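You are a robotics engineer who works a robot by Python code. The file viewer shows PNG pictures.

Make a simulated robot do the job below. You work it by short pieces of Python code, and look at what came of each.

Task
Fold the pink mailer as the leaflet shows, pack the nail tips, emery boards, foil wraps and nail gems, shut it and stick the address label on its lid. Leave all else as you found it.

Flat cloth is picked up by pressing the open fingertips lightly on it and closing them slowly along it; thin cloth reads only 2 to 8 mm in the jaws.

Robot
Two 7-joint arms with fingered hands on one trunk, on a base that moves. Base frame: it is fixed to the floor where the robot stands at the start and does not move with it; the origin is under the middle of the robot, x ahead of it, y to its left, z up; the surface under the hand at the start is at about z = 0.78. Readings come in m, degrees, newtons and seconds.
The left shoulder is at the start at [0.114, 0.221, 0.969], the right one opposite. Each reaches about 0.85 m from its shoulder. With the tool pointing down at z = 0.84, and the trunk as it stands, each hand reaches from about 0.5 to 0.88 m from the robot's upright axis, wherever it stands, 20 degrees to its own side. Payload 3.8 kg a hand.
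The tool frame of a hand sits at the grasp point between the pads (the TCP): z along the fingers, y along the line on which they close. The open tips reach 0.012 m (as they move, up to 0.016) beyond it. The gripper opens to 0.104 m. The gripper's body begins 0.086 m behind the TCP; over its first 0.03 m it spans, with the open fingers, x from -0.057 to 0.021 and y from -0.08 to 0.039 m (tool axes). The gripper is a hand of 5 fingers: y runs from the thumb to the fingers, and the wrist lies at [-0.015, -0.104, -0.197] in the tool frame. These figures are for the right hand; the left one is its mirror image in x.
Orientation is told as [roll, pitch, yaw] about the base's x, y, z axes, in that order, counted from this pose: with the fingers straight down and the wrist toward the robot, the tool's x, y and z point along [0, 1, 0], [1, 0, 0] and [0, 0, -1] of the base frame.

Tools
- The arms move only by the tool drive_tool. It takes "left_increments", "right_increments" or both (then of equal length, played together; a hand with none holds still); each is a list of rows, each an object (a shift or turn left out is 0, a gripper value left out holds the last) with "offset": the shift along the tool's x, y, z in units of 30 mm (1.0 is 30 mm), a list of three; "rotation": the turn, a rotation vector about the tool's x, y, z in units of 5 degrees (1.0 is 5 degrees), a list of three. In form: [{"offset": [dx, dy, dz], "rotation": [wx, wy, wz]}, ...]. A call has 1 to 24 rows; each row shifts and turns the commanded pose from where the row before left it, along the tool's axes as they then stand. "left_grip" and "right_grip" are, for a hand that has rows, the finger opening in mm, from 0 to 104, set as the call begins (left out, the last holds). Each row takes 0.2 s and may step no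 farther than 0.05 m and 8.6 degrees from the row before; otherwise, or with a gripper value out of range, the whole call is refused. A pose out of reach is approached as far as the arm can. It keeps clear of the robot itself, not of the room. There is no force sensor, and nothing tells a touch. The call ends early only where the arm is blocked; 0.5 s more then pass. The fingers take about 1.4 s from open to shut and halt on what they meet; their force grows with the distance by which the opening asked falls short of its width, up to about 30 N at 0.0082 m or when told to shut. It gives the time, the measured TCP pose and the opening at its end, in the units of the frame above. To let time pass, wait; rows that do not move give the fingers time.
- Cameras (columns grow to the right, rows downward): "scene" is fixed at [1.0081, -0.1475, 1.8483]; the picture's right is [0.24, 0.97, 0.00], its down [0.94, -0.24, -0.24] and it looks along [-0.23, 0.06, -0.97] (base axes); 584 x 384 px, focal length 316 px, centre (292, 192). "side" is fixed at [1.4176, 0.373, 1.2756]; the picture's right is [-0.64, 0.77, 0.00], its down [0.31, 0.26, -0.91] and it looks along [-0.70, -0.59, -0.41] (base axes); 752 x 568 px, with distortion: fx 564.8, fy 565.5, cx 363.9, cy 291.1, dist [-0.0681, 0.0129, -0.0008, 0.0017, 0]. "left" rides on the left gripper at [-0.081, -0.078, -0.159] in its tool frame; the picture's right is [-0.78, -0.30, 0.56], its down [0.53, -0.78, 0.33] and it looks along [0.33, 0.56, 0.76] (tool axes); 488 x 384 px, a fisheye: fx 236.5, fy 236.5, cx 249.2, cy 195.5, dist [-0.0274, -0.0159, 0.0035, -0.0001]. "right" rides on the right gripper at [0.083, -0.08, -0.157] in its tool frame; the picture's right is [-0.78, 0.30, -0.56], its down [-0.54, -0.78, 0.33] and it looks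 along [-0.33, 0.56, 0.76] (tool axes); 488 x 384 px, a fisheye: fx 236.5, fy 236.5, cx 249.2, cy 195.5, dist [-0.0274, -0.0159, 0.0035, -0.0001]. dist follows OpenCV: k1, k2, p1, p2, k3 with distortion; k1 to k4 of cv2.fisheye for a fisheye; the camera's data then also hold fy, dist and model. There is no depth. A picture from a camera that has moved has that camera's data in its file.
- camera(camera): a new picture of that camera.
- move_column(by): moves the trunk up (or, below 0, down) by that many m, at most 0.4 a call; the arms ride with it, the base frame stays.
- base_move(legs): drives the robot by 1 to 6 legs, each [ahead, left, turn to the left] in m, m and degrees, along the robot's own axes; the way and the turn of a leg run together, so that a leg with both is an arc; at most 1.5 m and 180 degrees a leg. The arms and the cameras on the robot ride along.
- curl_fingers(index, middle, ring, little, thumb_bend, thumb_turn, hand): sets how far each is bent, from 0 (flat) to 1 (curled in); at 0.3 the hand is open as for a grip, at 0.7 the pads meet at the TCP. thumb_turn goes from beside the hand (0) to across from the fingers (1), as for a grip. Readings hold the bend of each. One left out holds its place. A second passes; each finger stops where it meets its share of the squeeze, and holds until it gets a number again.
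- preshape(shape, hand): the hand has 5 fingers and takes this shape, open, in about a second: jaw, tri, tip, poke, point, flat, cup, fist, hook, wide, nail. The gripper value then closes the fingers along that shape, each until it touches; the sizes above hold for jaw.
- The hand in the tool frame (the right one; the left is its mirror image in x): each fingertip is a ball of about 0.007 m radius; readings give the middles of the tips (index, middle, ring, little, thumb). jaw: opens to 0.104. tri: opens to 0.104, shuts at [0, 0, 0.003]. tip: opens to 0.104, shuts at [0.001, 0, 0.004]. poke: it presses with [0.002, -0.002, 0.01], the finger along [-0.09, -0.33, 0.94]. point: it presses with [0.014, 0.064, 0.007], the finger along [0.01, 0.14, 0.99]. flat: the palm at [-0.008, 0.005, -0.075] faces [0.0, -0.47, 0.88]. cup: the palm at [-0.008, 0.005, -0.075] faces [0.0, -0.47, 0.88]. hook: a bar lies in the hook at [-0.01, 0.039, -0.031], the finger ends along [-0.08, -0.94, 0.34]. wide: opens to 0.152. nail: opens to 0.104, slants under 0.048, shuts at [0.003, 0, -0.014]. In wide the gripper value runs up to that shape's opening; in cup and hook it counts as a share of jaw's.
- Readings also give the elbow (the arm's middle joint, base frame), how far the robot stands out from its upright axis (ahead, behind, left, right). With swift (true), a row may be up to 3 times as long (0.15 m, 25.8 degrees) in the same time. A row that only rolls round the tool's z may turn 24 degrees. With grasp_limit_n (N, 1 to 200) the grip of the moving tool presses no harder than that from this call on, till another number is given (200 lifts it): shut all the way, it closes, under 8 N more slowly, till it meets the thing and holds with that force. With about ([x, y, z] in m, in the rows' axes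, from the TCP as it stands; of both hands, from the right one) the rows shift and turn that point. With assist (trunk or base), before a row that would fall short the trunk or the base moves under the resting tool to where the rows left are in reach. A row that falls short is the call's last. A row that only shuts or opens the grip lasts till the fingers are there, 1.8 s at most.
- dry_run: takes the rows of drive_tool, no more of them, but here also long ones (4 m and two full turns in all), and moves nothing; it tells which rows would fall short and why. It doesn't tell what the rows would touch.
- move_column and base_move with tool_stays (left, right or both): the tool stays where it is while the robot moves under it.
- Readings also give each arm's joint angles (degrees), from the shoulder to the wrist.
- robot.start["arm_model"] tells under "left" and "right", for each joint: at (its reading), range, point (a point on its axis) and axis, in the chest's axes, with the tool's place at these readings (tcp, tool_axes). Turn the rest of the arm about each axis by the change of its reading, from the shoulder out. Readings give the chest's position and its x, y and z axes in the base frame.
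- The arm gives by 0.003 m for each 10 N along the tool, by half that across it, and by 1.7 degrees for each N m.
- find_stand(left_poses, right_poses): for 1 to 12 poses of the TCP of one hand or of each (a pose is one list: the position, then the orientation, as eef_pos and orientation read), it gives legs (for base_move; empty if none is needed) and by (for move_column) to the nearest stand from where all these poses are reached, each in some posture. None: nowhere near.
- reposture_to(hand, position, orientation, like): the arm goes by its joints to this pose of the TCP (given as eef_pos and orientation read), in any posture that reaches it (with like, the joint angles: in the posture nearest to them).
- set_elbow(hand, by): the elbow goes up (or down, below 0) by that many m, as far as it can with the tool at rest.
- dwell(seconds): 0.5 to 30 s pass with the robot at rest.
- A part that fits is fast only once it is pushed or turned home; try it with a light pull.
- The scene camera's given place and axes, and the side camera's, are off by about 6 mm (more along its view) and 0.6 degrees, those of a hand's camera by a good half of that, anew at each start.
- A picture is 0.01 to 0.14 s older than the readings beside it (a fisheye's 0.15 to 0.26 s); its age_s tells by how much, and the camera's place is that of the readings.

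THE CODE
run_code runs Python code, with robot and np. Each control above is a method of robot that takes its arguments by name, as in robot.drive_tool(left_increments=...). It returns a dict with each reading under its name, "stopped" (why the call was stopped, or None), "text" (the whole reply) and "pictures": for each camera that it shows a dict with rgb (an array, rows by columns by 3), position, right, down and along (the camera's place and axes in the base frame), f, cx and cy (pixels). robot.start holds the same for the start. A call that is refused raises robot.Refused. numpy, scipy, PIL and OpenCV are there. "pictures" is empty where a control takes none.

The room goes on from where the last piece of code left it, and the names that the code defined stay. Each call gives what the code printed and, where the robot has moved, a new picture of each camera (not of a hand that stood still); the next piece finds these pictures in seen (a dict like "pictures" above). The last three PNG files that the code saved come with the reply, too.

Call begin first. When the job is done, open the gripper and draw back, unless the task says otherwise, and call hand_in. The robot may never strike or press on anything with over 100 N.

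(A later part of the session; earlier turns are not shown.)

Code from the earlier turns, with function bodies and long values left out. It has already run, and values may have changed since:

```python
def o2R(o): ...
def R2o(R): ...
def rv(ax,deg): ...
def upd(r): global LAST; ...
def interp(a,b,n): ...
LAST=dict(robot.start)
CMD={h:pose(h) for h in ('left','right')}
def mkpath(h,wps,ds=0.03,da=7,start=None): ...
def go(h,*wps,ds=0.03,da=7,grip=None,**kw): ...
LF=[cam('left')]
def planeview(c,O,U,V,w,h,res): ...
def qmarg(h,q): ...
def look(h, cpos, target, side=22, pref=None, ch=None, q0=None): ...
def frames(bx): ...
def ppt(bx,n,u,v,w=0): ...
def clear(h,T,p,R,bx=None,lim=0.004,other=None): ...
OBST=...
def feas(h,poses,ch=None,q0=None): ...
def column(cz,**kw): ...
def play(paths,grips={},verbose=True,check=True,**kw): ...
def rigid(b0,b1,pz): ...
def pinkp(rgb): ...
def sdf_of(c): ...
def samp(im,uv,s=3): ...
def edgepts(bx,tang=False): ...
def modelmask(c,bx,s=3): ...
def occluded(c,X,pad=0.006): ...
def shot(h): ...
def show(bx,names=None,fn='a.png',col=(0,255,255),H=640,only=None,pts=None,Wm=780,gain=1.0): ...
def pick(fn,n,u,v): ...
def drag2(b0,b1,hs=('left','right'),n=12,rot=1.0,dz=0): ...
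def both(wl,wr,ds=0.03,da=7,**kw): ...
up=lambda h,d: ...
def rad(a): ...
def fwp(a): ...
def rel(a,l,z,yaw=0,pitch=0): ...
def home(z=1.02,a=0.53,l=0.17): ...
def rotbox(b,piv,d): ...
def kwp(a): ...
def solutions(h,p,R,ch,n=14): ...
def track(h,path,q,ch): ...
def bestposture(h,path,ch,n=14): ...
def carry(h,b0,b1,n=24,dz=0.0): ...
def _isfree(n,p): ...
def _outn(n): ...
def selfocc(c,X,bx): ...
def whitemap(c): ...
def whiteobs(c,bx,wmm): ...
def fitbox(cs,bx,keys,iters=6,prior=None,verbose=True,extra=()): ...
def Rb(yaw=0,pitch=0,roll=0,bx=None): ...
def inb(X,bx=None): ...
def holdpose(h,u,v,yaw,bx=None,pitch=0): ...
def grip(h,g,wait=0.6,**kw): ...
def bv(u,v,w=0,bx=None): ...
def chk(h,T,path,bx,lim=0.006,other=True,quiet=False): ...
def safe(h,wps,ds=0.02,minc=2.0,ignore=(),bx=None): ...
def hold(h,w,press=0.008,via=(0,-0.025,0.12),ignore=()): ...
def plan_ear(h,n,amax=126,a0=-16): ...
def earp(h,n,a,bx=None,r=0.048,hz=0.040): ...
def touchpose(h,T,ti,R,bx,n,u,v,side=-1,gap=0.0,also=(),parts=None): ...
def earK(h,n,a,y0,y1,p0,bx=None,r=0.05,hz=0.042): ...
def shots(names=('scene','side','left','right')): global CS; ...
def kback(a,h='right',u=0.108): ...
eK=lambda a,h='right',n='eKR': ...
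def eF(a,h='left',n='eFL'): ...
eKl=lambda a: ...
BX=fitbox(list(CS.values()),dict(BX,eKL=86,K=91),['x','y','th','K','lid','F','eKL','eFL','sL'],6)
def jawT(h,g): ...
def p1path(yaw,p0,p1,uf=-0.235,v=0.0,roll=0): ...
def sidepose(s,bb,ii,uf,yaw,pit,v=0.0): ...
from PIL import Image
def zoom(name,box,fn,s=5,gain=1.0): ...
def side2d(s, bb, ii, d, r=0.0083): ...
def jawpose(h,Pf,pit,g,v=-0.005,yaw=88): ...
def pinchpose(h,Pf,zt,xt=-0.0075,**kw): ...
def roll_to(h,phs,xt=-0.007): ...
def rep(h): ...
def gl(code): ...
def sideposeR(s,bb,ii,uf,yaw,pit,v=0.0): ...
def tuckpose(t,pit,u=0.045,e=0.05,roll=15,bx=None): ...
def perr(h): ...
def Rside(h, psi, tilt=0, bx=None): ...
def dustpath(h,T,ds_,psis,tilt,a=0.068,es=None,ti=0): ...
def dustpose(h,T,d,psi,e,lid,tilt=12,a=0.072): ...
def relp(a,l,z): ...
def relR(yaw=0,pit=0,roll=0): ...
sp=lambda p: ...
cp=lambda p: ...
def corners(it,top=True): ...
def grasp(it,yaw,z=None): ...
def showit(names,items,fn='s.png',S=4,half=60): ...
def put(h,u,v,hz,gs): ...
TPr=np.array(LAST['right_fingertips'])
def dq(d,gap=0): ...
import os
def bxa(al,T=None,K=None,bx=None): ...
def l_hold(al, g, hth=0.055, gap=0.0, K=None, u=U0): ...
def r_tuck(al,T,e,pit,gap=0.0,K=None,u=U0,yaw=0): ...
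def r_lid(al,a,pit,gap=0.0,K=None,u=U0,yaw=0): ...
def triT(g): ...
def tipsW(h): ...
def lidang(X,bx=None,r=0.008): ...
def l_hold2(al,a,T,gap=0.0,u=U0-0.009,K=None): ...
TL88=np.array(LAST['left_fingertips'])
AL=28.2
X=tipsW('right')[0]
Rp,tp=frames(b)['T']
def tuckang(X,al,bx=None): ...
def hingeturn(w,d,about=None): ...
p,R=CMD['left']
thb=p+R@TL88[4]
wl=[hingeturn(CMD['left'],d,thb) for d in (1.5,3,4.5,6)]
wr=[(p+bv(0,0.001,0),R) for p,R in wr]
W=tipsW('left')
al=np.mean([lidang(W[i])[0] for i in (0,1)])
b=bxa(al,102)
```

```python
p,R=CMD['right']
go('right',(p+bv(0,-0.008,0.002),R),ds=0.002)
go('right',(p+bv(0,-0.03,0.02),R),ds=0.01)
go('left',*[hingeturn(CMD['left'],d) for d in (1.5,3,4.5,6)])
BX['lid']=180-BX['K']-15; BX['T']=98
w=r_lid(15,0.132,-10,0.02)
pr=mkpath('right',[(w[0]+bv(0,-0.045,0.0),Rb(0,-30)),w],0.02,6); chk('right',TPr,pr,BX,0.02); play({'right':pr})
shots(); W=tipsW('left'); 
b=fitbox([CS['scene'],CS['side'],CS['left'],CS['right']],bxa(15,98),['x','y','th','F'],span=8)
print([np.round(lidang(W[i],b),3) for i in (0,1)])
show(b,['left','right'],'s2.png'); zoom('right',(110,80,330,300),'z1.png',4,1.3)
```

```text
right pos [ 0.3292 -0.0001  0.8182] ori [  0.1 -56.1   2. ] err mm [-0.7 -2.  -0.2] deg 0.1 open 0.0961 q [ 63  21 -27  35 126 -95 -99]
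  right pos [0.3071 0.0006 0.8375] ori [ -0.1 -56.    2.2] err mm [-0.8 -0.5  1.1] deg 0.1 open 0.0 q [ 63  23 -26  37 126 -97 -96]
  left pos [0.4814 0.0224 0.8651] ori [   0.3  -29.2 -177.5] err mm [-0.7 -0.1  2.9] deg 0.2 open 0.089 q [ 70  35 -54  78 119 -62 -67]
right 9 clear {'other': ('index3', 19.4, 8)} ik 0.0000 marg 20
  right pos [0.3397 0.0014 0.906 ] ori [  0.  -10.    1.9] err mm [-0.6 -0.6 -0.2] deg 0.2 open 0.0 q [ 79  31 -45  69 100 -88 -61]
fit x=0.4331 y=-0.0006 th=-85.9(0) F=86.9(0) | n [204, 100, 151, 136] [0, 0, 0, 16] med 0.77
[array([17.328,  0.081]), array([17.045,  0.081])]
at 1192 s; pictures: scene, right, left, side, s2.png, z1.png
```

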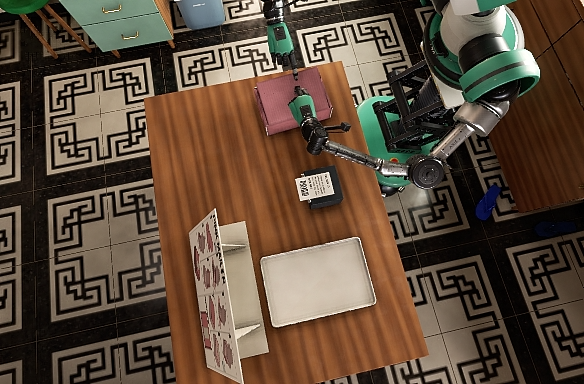

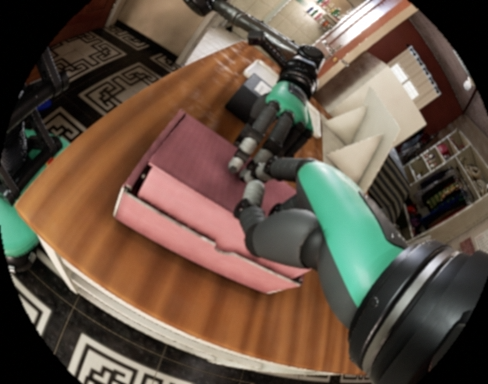

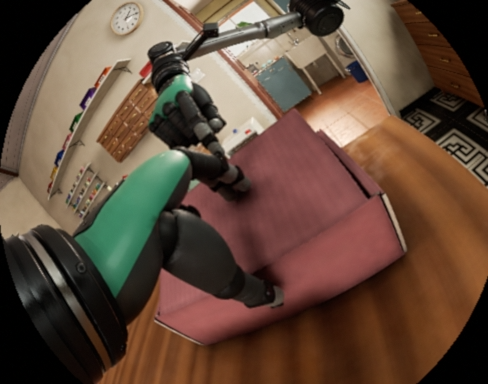

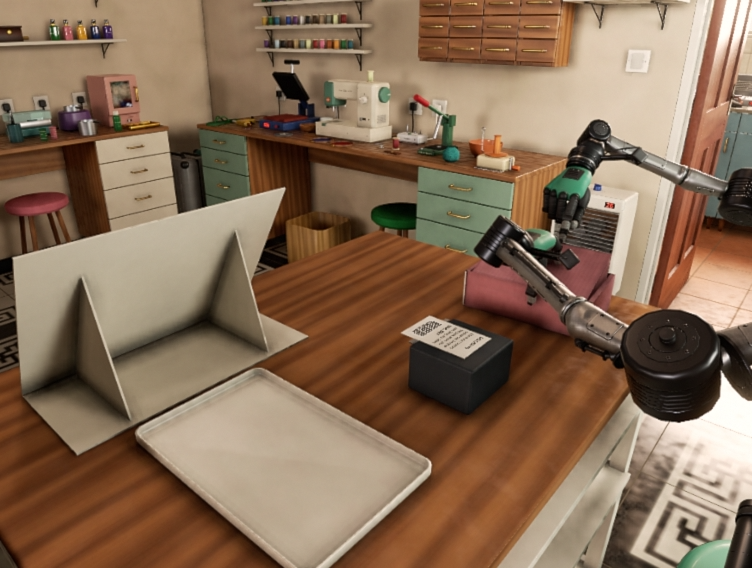

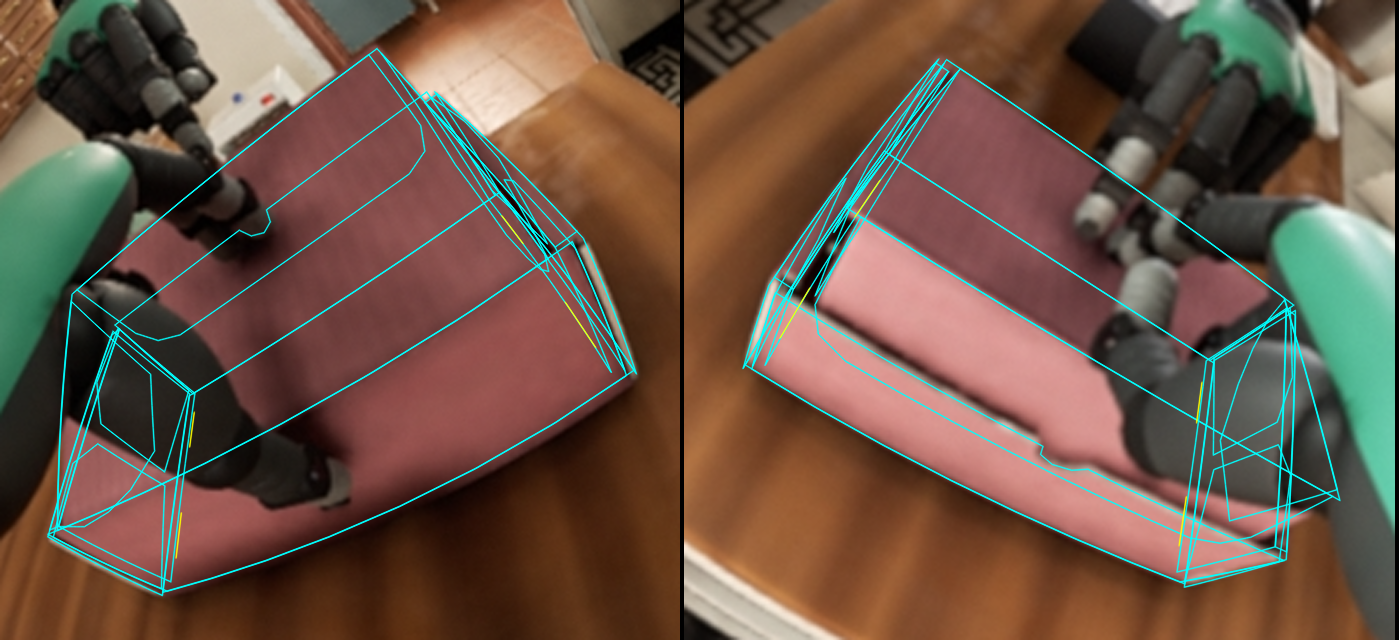

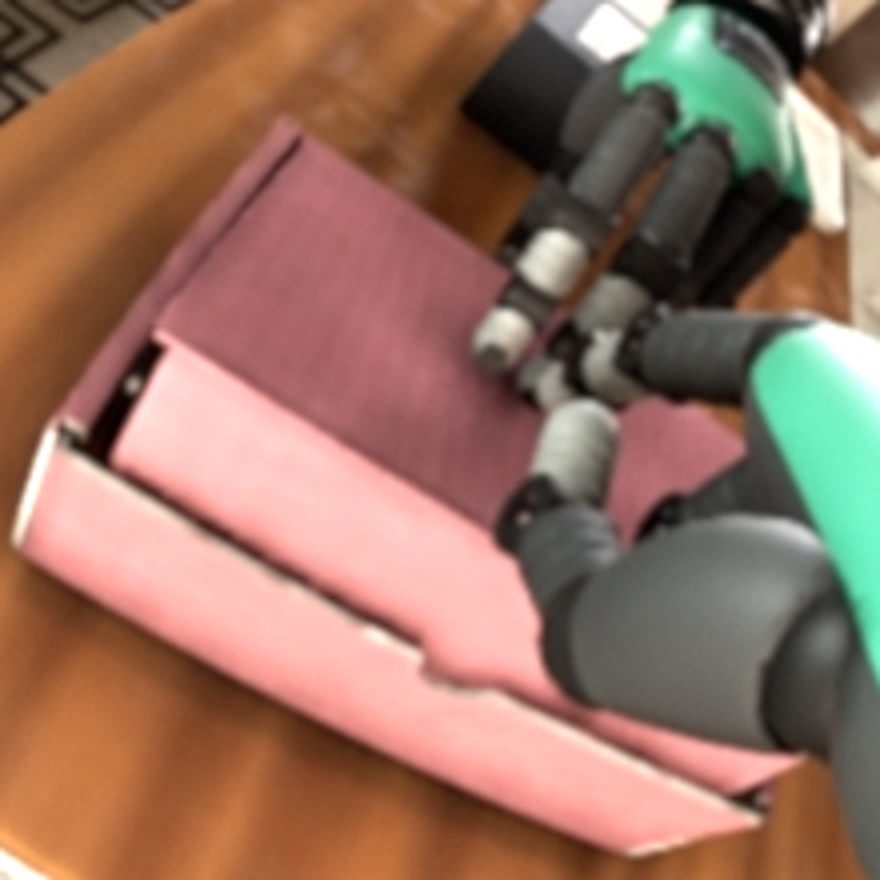

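```python
BX.update(x=0.4335,y=-0.0006,th=-86.0,lid=180-88-15.5)
go('right',r_lid(15.5,0.132,-5,0.012,u=-0.015),r_lid(15.5,0.132,-5,0.0,u=-0.015),ds=0.005)
go('right',*[r_lid(a,0.132,-5,0.0,u=-0.015) for a in (14,12.5,11)])
p,R=CMD['left']; go('left',(p+bv(0,0.012,0.015),R),(p+bv(0,0.06,0.10),R),ds=0.015)
for a in (8,5,3):
    go('right',r_lid(a+1.3,0.132,-5,0.0,u=-0.015),r_lid(a,0.132,-5,0.0,u=-0.015))
shots(); print(LAST['right_fingertips'][0], lidang(tipsW('right')[0]))
b=fitbox([CS['scene'],CS['side'],CS['left'],CS['right']],bxa(3,92),['x','y','th'],span=8)
show(b,['left','right'],'s2.png'); zoom('right',(110,80,330,300),'z1.png',4,1.3)
```

```text
right pos [ 0.3252 -0.0081  0.8943] ori [-0.2 -5.2  4.2] err mm [ 0.5 -1.1  0.9] deg 0.3 open 0.0 q [ 81  29 -47  64  97 -91 -65]
  right pos [ 0.3226 -0.0078  0.8836] ori [-0.2 -5.4  4.2] err mm [ 0.9 -0.6  0.2] deg 0.5 open 0.0 q [ 81  30 -49  64  99 -90 -66]
  left pos [0.542  0.0264 0.9626] ori [   0.4  -29.1 -177.4] err mm [ 0.  -0.2  0.4] deg 0.3 open 0.0894 q [ 78  42 -50  81 123 -71 -60]
  right pos [ 0.3201 -0.0081  0.8772] ori [-0.2 -5.4  4.2] err mm [-0.  -0.8  0.5] deg 0.5 open 0.0001 q [ 80  30 -49  63  98 -90 -67]
  right pos [ 0.3177 -0.0082  0.8695] ori [-0.1 -5.2  4.2] err mm [-1.2 -0.8 -0.4] deg 0.3 open 0.0001 q [ 80  30 -49  63  98 -89 -68]
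  right pos [ 0.3178 -0.0089  0.8656] ori [-0.1 -5.2  4.2] err mm [-0.5 -1.5  0.3] deg 0.3 open 0.0959 q [ 79  30 -49  63  98 -89 -68]
[0.0141, 0.0633, -0.0003] (np.float64(3.785298885274099), np.float64(0.13252957460209233))
fit x=0.4348 y=-0.0007 th=-85.1(0) | n [190, 134, 181, 125] [0, 0, 0, 10] med 0.82
at 1200 s; pictures: scene, right, left, side, s2.png, z1.png
```

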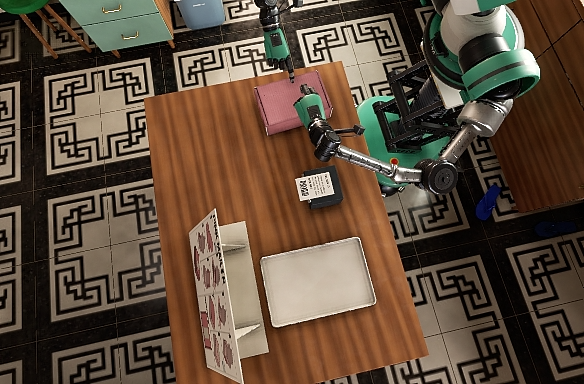

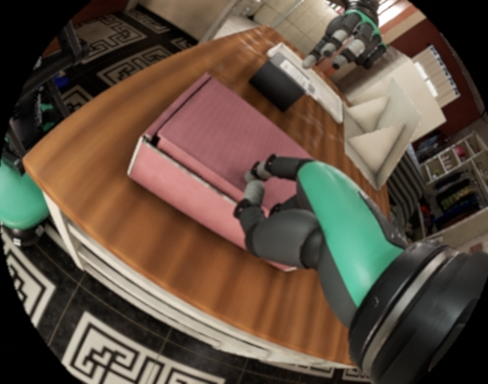

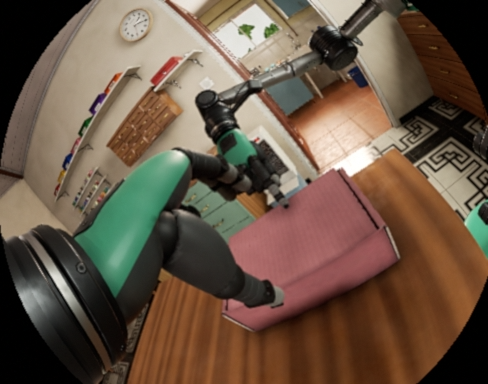

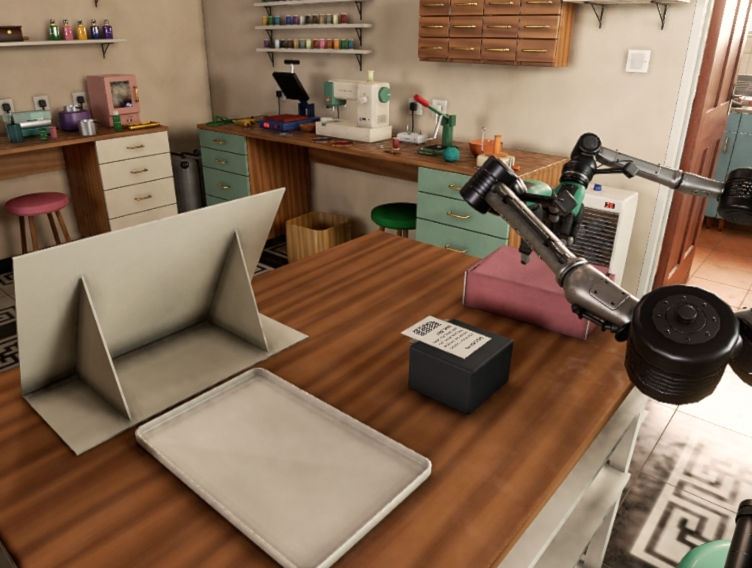

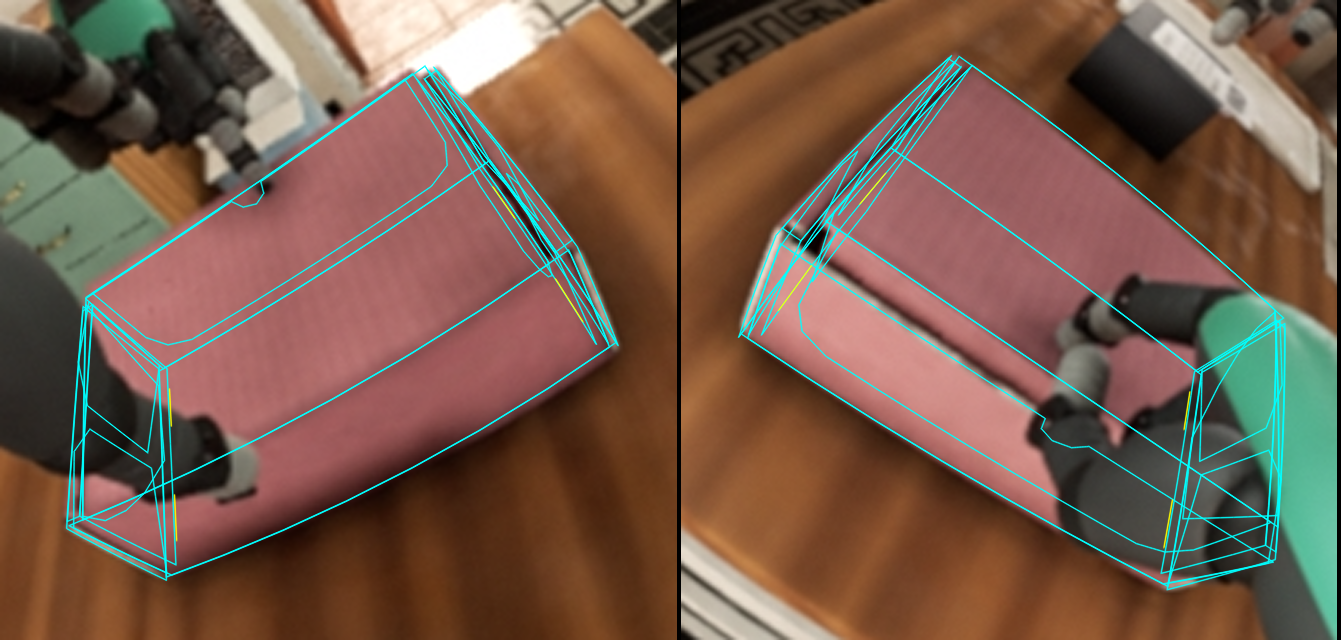

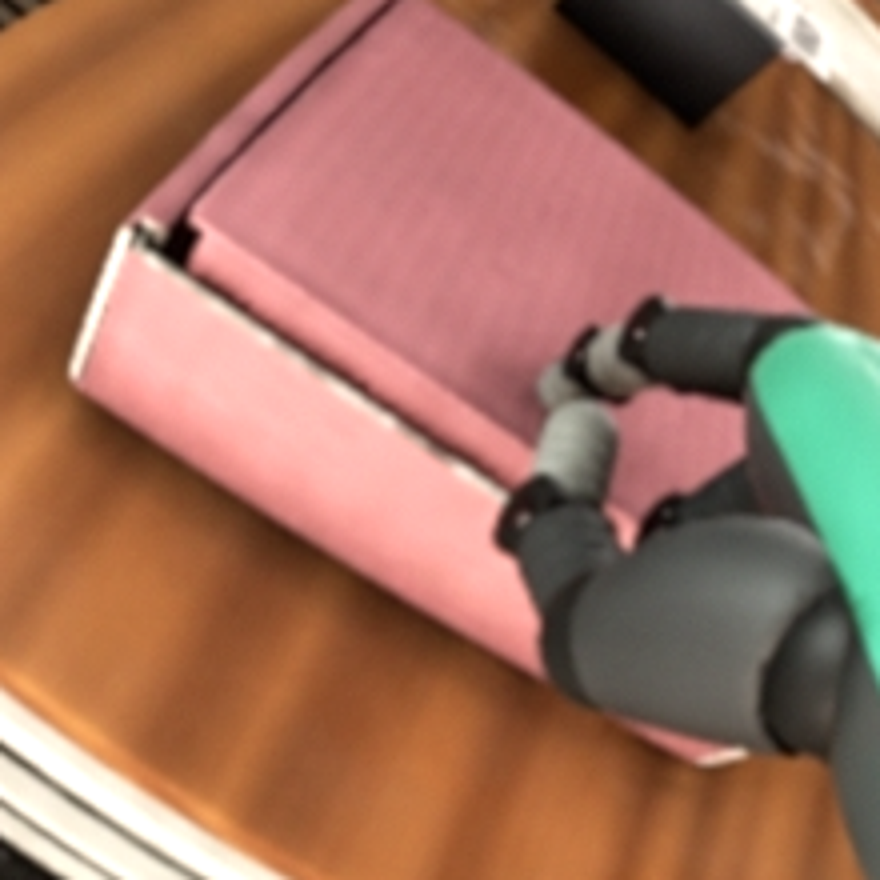

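```python
for a in (1.5,0,-1,-2,-2.8):
    go('right',r_lid(a,0.132,-5,0.0,u=-0.015),verbose=False); upd(robot.dwell(seconds=0.5))
    e=perr('right'); print(a,np.round(e,1),LAST['right_fingertips'][0],np.round(lidang(tipsW('right')[0]),3))
    if e[2]>3: break
upd(robot.dwell(seconds=2))
shots(['right']); zoom('right',(110,60,330,280),'z0.png',4,1.3)
p,R=CMD['right']
go('right',(p+[0,0,0.012],R),ds=0.003)
upd(robot.dwell(seconds=1))
shots(); zoom('right',(110,60,330,280),'z1.png',4,1.3)
BX.update(x=0.4348,y=-0.0007,th=-85.3,lid=92,T=92)
show(BX,['left','right'],'s2.png')
```

```text
1.5 [-0.2 -2.3 -0.4] [0.0137, 0.0613, -0.0001] [1.735 0.134]
0 [-1.2 -1.4 -0.3] [0.0139, 0.063, 0.0] [0.347 0.133]
-1 [-0.   0.   0.7] [0.0142, 0.0618, 0.0] [-0.26   0.133]
-2 [-0.6 -1.  -0.1] [0.0145, 0.0614, -0.0008] [-1.301  0.134]
-2.8 [-1.  -1.6 -1. ] [0.0138, 0.0616, 0.0001] [-2.774  0.134]
  right pos [ 0.3165 -0.009   0.8641] ori [-0.2 -5.2  4.2] err mm [-1.  -1.5  0.2] deg 0.3 open 0.0002 q [ 79  30 -49  63  98 -89 -68]
at 1210 s; pictures: scene, right, side, z0.png, z1.png, s2.png
```

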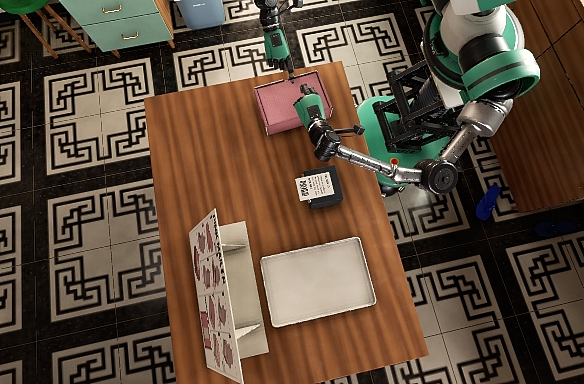

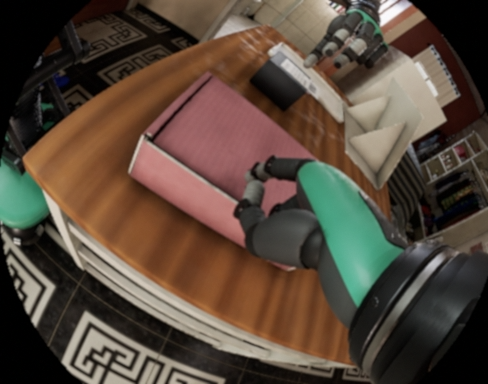

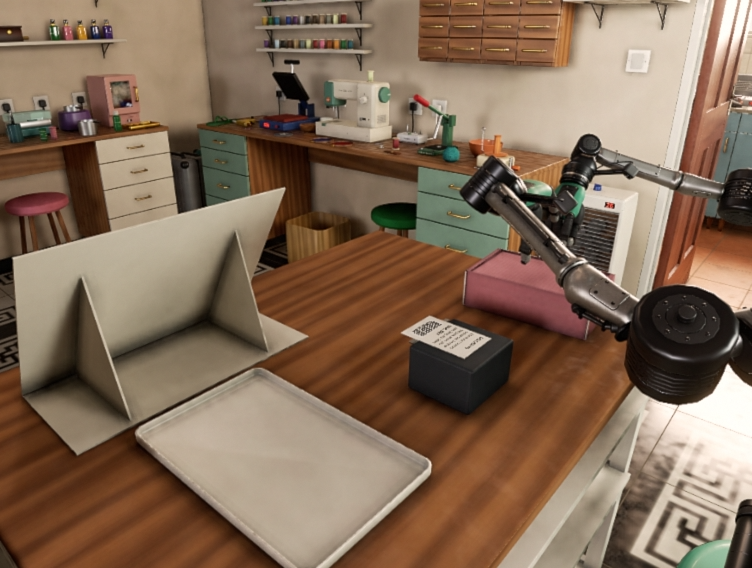

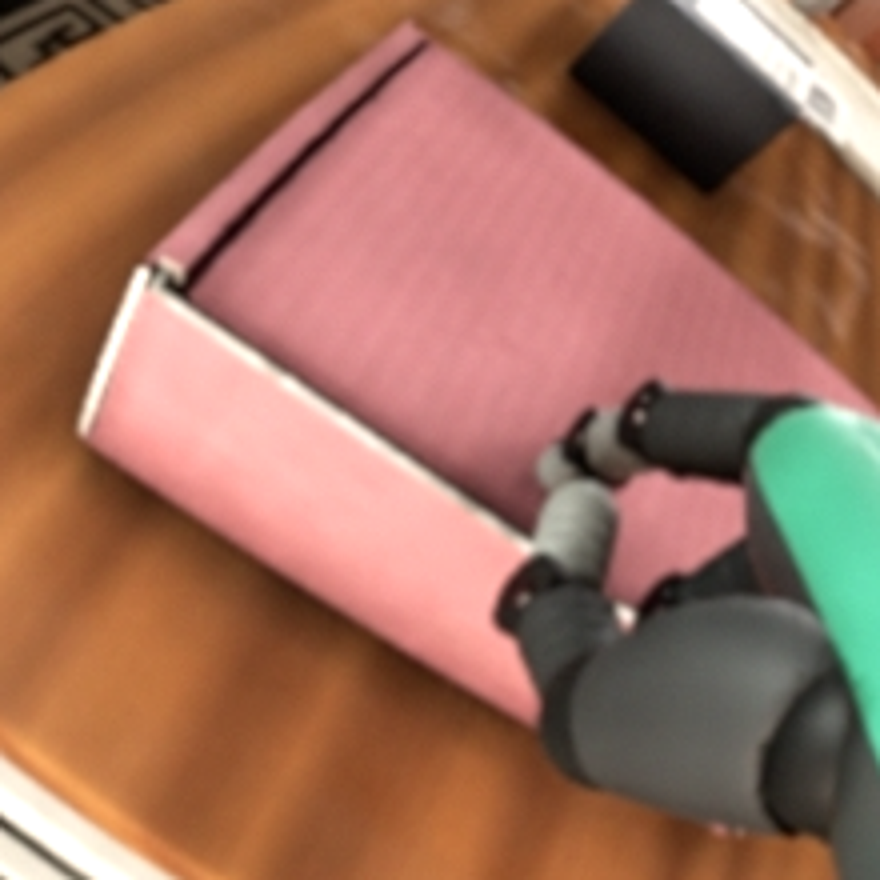

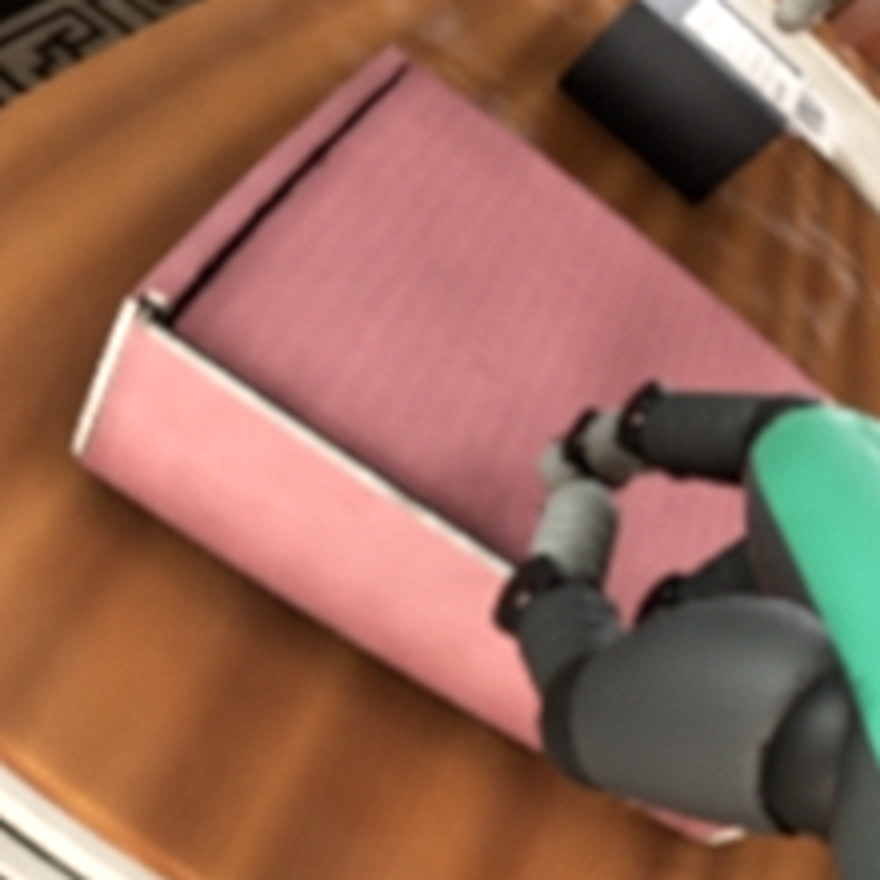

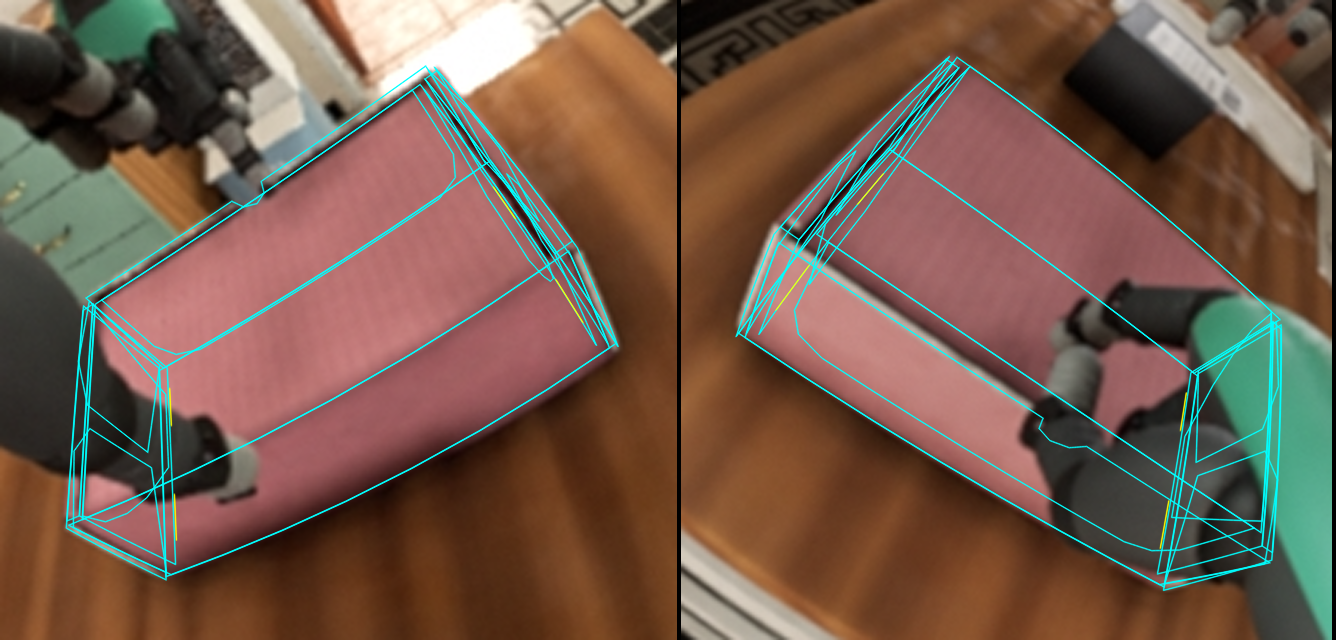

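```python
BX.update(lid=94.5)
go('right',(CMD['right'][0]+[-0.03,0.02,0.13],CMD['right'][1]),ds=0.03)
G=dict(globals())
for k,v in G.items():
    if isinstance(v,dict) and 'rgb' in v: print('cam',k,np.round(v['position'],2),np.round(v['along'],2))
    elif isinstance(v,(list,tuple)) and len(v) and isinstance(v[0],dict) and 'rgb' in v[0]: print('list',k,len(v),[np.round(x['position'],2).tolist() for x in v][:8])
    elif isinstance(v,dict) and len(v) and all(isinstance(x,dict) and 'rgb' in x for x in v.values()): print('dict',k,{n:np.round(x['position'],2).tolist() for n,x in v.items()})
    elif isinstance(v,np.ndarray) and v.ndim==3: print('img',k,v.shape)
print(os.listdir('.')[:60])
```

```text
right pos [0.2881 0.0131 0.9933] ori [-0.2 -5.2  4.2] err mm [ 0.6  0.6 -0.6] deg 0.3 open 0.0002 q [  89   34  -45   67  102 -100  -59]
dict seen {'scene': [1.01, -0.15, 1.85], 'right': [0.22, 0.07, 1.01], 'left': [0.68, 0.12, 1.06], 'side': [1.42, 0.37, 1.28]}
dict P0 {'scene': [1.01, -0.15, 1.85], 'right': [0.39, -0.32, 1.18], 'left': [0.43, -0.06, 1.19], 'side': [1.42, 0.37, 1.28]}
dict P1 {'scene': [1.01, -0.15, 1.85], 'right': [0.39, -0.32, 1.33], 'left': [0.43, -0.06, 1.34], 'side': [1.42, 0.37, 1.28]}
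dict P2 {'scene': [1.01, -0.15, 1.85], 'right': [1.03, -0.78, 1.33], 'left': [0.76, -0.74, 1.34], 'side': [1.42, 0.37, 1.28]}
cam Lc [ 0.76 -0.74  1.34] [-0.34  0.55 -0.76]
cam Rcam [ 1.03 -0.78  1.33] [ 0.33  0.56 -0.76]
list LF 2 [[0.88, -0.61, 1.06], [1.08, -0.62, 1.08]]
list CAL 9 [[0.35, -0.5, 1.18], [0.38, -0.46, 1.11], [0.4, -0.49, 1.18], [0.43, -0.4, 1.13], [0.28, -0.44, 1.08], [0.56, -0.58, 1.2], [0.54, -0.52, 1.1], [0.52, -0.45, 1.13]]
list ALL 15 [[0.35, -0.5, 1.18], [0.38, -0.46, 1.11], [0.4, -0.49, 1.18], [0.43, -0.4, 1.13], [0.28, -0.44, 1.08], [0.56, -0.58, 1.2], [0.54, -0.52, 1.1], [0.52, -0.45, 1.13]]
img im (1375, 1450, 3)
img med (1375, 1450, 3)
dict HP {'fist': [0.28, -0.47, 1.14], 'point': [0.28, -0.47, 1.14], 'poke': [0.28, -0.47, 1.14], 'jaw': [0.28, -0.47, 1.14], 'flat': [0.28, -0.47, 1.14], 'hook': [0.28, -0.47, 1.14]}
img t (550, 500, 3)
dict CS {'scene': [1.01, -0.15, 1.85], 'side': [1.42, 0.38, 1.28], 'left': [0.68, 0.11, 1.06], 'right': [0.22, 0.07, 1.02]}
dict shotA {'scene': [1.01, -0.15, 1.85], 'side': [1.42, 0.38, 1.28], 'left': [0.2, -0.44, 0.94], 'right': [0.23, -0.5, 1.14]}
dict FIX {'scene': [1.01, -0.15, 1.85], 'side': [1.42, 0.38, 1.28]}
['now.json', '.link', 's0.png', 'r.png', 't.png', '.new', 'a.png', '.mark', 'c.png', 's.png', 'z0.png', '.shown', 's2.png', 'z1.png', 's1.png', 'l.png', 'printed.txt', 'left.png', 'pics', 'r0.png', 'b.png', 'right.png']
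at 1212 s; pictures: scene, right, side
```

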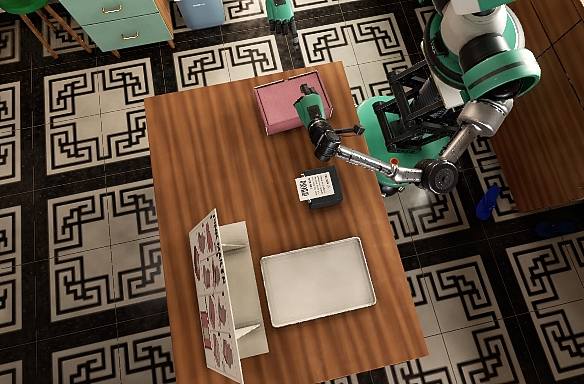

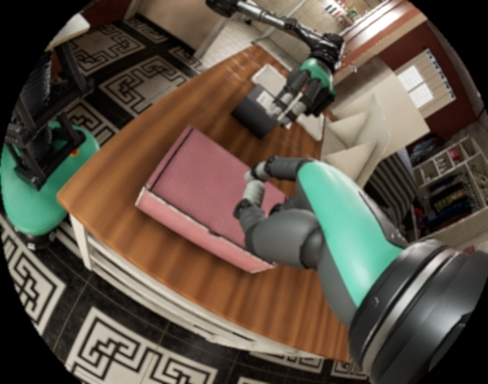

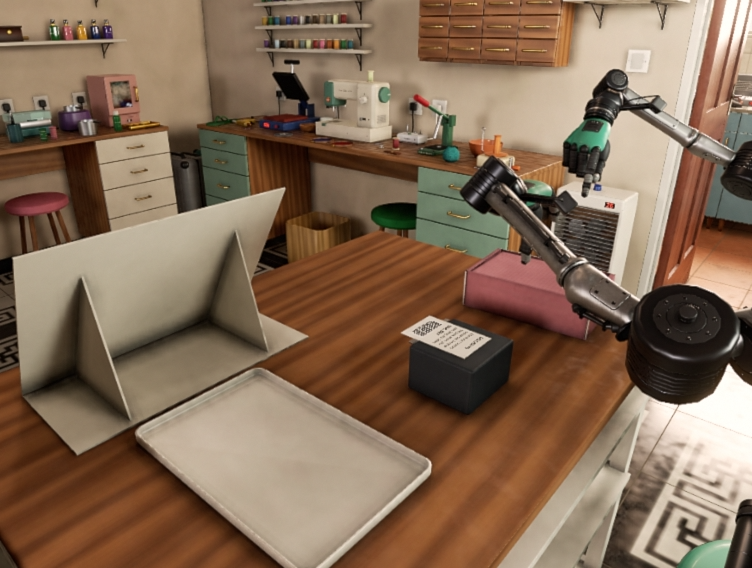

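```python
Rl,tl,_,_=OBST['leaflet']
U=Rl[:,0]; V=Rl[:,2]
O=tl+V*0.31-U*0.005
ims=[]
for c in LF:
    ims.append(planeview(c,O,U,-V,0.43,0.32,0.0004))
print(type(ims[0]),np.array(ims[0]).shape)
for i,m in enumerate(ims): Image.fromarray(np.array(m).astype(np.uint8)).save('lf%d.png'%i)
```

```text
<class 'numpy.ndarray'> (800, 1075, 3)
at 1212 s; pictures: lf0.png, lf1.png
```

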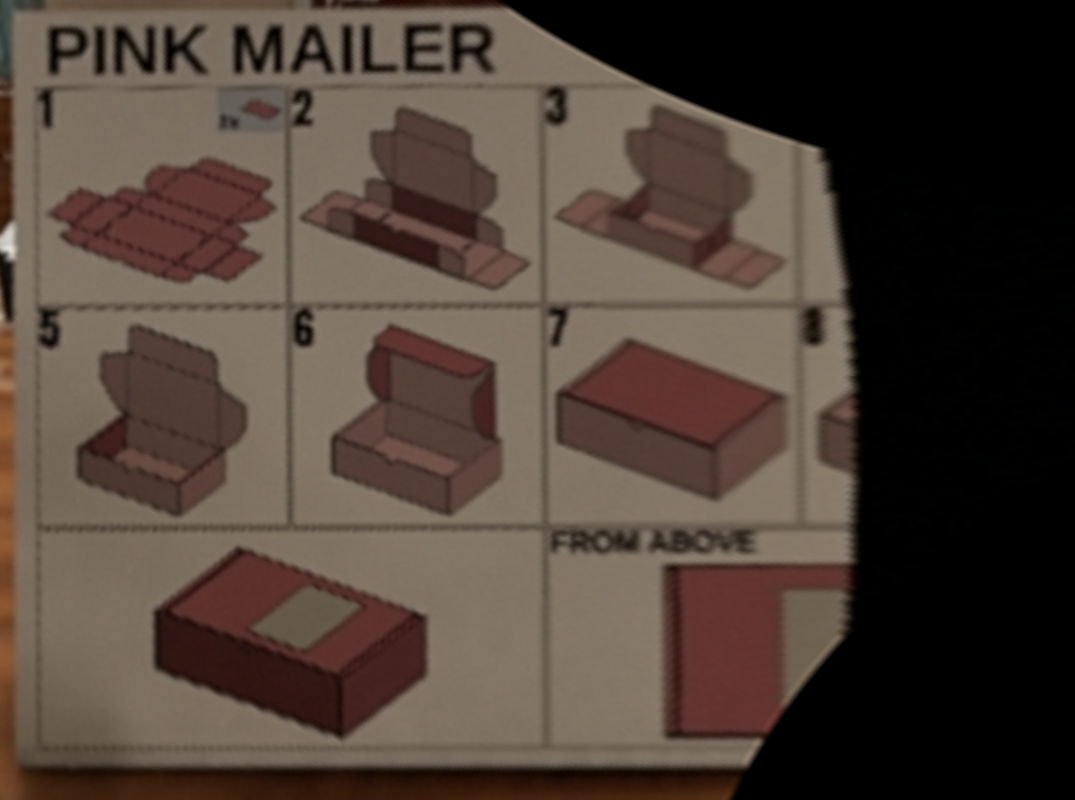

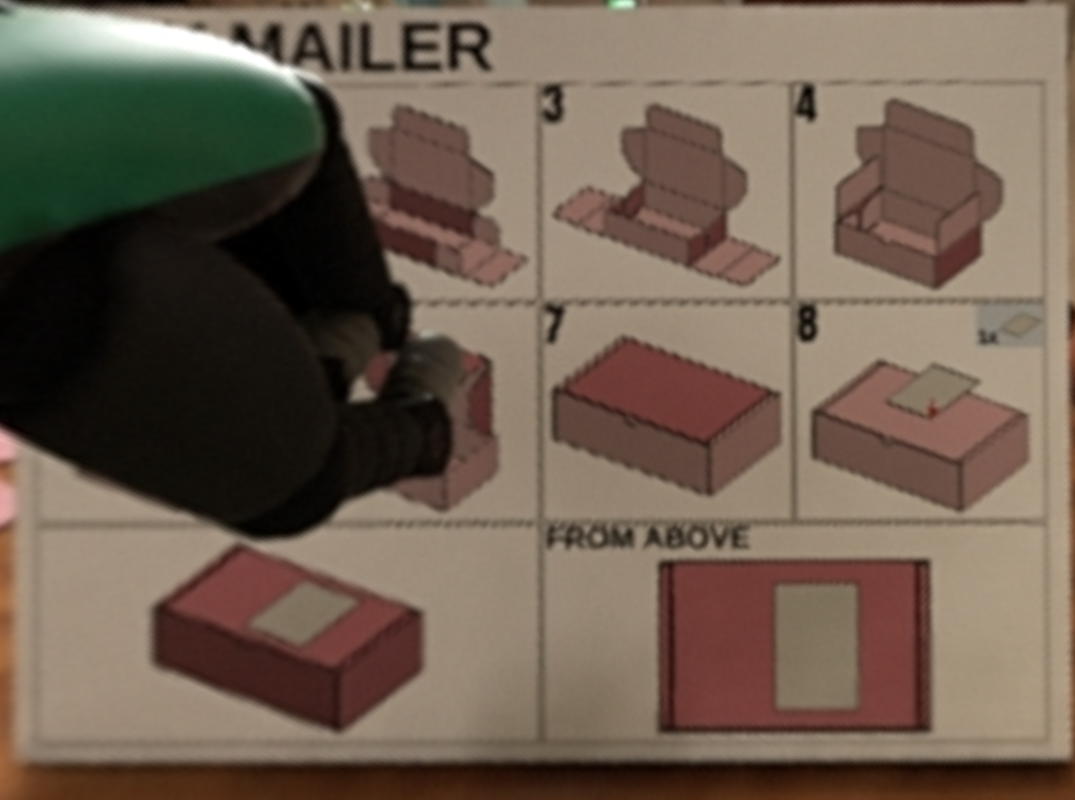

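```python
tg=np.array([0.765,-0.005,0.855])
cands=[]
for cp in ([0.74,0.10,1.06],[0.70,0.04,1.05],[0.80,0.06,1.06],[0.62,0.02,1.0],[0.62,-0.05,0.97]):
    for yaw in (-178,-140,-100,-60,-20,20):
      for pit in (-30,-60):
        w=look('left',np.array(cp),tg,side=22,pref=o2R([0,pit,yaw]))
        o=feas('left',[w]); c=clear('left',TL88,*w,bx=BX,lim=0.04)
        m=min([v[1] for v in c.values()]+[40])
        if o[0][1]<0.002 and m>20: cands.append((cp,yaw,pit,np.round(R2o(w[1])),round(qmarg('left',o[0][0])),m,w))
for c in cands: print(c[:-1],np.round(c[-1][0],3))
```

```text
([0.74, 0.1, 1.06], -178, -30, array([  28.,   20., -152.]), 37, 40) [ 0.773 -0.049  0.938]
([0.74, 0.1, 1.06], -178, -60, array([  27.,   14., -143.]), 39, 40) [ 0.788 -0.044  0.938]
([0.74, 0.1, 1.06], -140, -30, array([  20.,    5., -122.]), 42, 40) [ 0.815 -0.026  0.932]
([0.74, 0.1, 1.06], -140, -60, array([  17.,    3., -115.]), 43, 40) [ 0.822 -0.018  0.929]
([0.74, 0.1, 1.06], -100, -30, array([  7.,  -3., -93.]), 42, 40) [0.835 0.009 0.916]
([0.74, 0.1, 1.06], -100, -60, array([  6.,  -3., -90.]), 41, 40) [0.836 0.014 0.914]
([0.74, 0.1, 1.06], -60, -30, array([ -7.,  -3., -65.]), 30, 30.9) [0.832 0.046 0.897]
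([0.74, 0.1, 1.06], -60, -60, array([ -6.,  -3., -67.]), 31, 31.5) [0.833 0.044 0.898]
([0.74, 0.1, 1.06], -20, -60, array([-18.,   1., -42.]), 22, 22.3) [0.814 0.071 0.882]
([0.7, 0.04, 1.05], -178, -30, array([  18.,   38., -160.]), 28, 40) [ 0.759 -0.074  0.903]
([0.7, 0.04, 1.05], -178, -60, array([  20.,   36., -153.]), 28, 40) [ 0.768 -0.072  0.906]
([0.7, 0.04, 1.05], -140, -30, array([  23.,   23., -119.]), 30, 40) [ 0.807 -0.049  0.914]
([0.7, 0.04, 1.05], -140, -60, array([  22.,   20., -111.]), 30, 40) [ 0.815 -0.039  0.914]
([0.7, 0.04, 1.05], -100, -30, array([ 17.,  10., -85.]), 28, 38.0) [ 0.829 -0.002  0.91 ]
([0.7, 0.04, 1.05], -100, -60, array([ 15.,   8., -78.]), 27, 34.4) [0.829 0.008 0.908]
([0.7, 0.04, 1.05], -60, -30, array([  7.,   3., -54.]), 21, 30.6) [0.821 0.042 0.897]
([0.7, 0.04, 1.05], -60, -60, array([  5.,   3., -51.]), 20, 29.7) [0.819 0.045 0.896]
([0.8, 0.06, 1.06], -178, -30, array([  14.,   11., -165.]), 31, 40) [ 0.781 -0.068  0.914]
([0.8, 0.06, 1.06], -178, -60, array([  13.,    9., -159.]), 32, 40) [ 0.789 -0.066  0.912]
([0.8, 0.06, 1.06], -140, -30, array([   5.,    5., -135.]), 36, 40) [ 0.821 -0.053  0.902]
([0.8, 0.06, 1.06], -140, -60, array([   4.,    5., -133.]), 37, 40) [ 0.824 -0.05   0.901]
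([0.8, 0.06, 1.06], -100, -30, array([  -6.,    5., -104.]), 42, 35.7) [ 0.845 -0.018  0.887]
([0.8, 0.06, 1.06], -100, -60, array([  -6.,    5., -106.]), 42, 37.1) [ 0.845 -0.02   0.888]
([0.62, 0.02, 1.0], -178, -30, array([  31.,   64., -147.]), 22, 40) [ 0.746 -0.078  0.888]
([0.62, 0.02, 1.0], -178, -60, array([  39.,   60., -134.]), 22, 40) [ 0.754 -0.076  0.896]
([0.62, 0.02, 1.0], -140, -30, array([ 50.,  29., -94.]), 19, 40) [ 0.79  -0.04   0.926]
([0.62, 0.02, 1.0], -140, -60, array([ 46.,  15., -81.]), 15, 40) [ 0.799 -0.014  0.93 ]
([0.62, 0.02, 1.0], -100, -30, array([ 40.,   1., -67.]), 9, 40) [0.801 0.015 0.927]
([0.62, 0.02, 1.0], -100, -60, array([ 32.,  -8., -54.]), 5, 40) [0.796 0.037 0.919]
([0.62, 0.02, 1.0], -60, -30, array([ 23., -15., -42.]), 4, 31.7) [0.789 0.052 0.91 ]
([0.62, 0.02, 1.0], -60, -60, array([ 17., -18., -33.]), 3, 21.1) [0.783 0.061 0.901]
([0.62, -0.05, 0.97], -140, -60, array([ 59.,  40., -71.]), 15, 39.6) [ 0.806 -0.042  0.912]
([0.62, -0.05, 0.97], -100, -30, array([ 54.,  13., -53.]), 5, 40) [0.802 0.002 0.924]
([0.62, -0.05, 0.97], -100, -60, array([ 45.,  -5., -38.]), 3, 40) [0.789 0.033 0.92 ]
([0.62, -0.05, 0.97], -60, -30, array([ 38., -12., -30.]), 3, 38.1) [0.78  0.046 0.914]
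at 1212 s; pictures: none, as the robot has not moved
```

```python
LB=[]
for cp,yaw in (([0.74,0.10,1.07],-140),([0.68,0.03,1.05],-160)):
    w=look('left',np.array(cp),tg,side=22,pref=o2R([0,-30,yaw]))
    p0=CMD['left'][0]
    wps=[((p0+w[0])/2+[0,0,0.04],rv([1,0,0],0)@interp(CMD['left'],w,2)[0][1]),w]
    safe('left',wps,0.03,minc=25)
    shots(); LB.append(CS['left'])
    Image.fromarray(CS['left']['rgb']).resize((976,768),Image.BICUBIC).save('lb%d.png'%len(LB))
```

```text
left 10 clear {} ik 0.0000 marg 41
  left pos [ 0.814  -0.0234  0.9434] ori [  19.8    6.1 -122.7] err mm [0.1 1.1 3.7] deg 0.3 open 0.0894 q [ 91  63 -63  90  73 -72 -15]
left 6 clear {} ik 0.0000 marg 28
  left pos [ 0.7778 -0.0677  0.9153] ori [  24.1   37.4 -137.2] err mm [-0.7 -0.2  2.1] deg 0.3 open 0.0894 q [101  34 -76  58  66 -90 -40]
at 1217 s; pictures: scene, left, side, lb1.png, lb2.png
```

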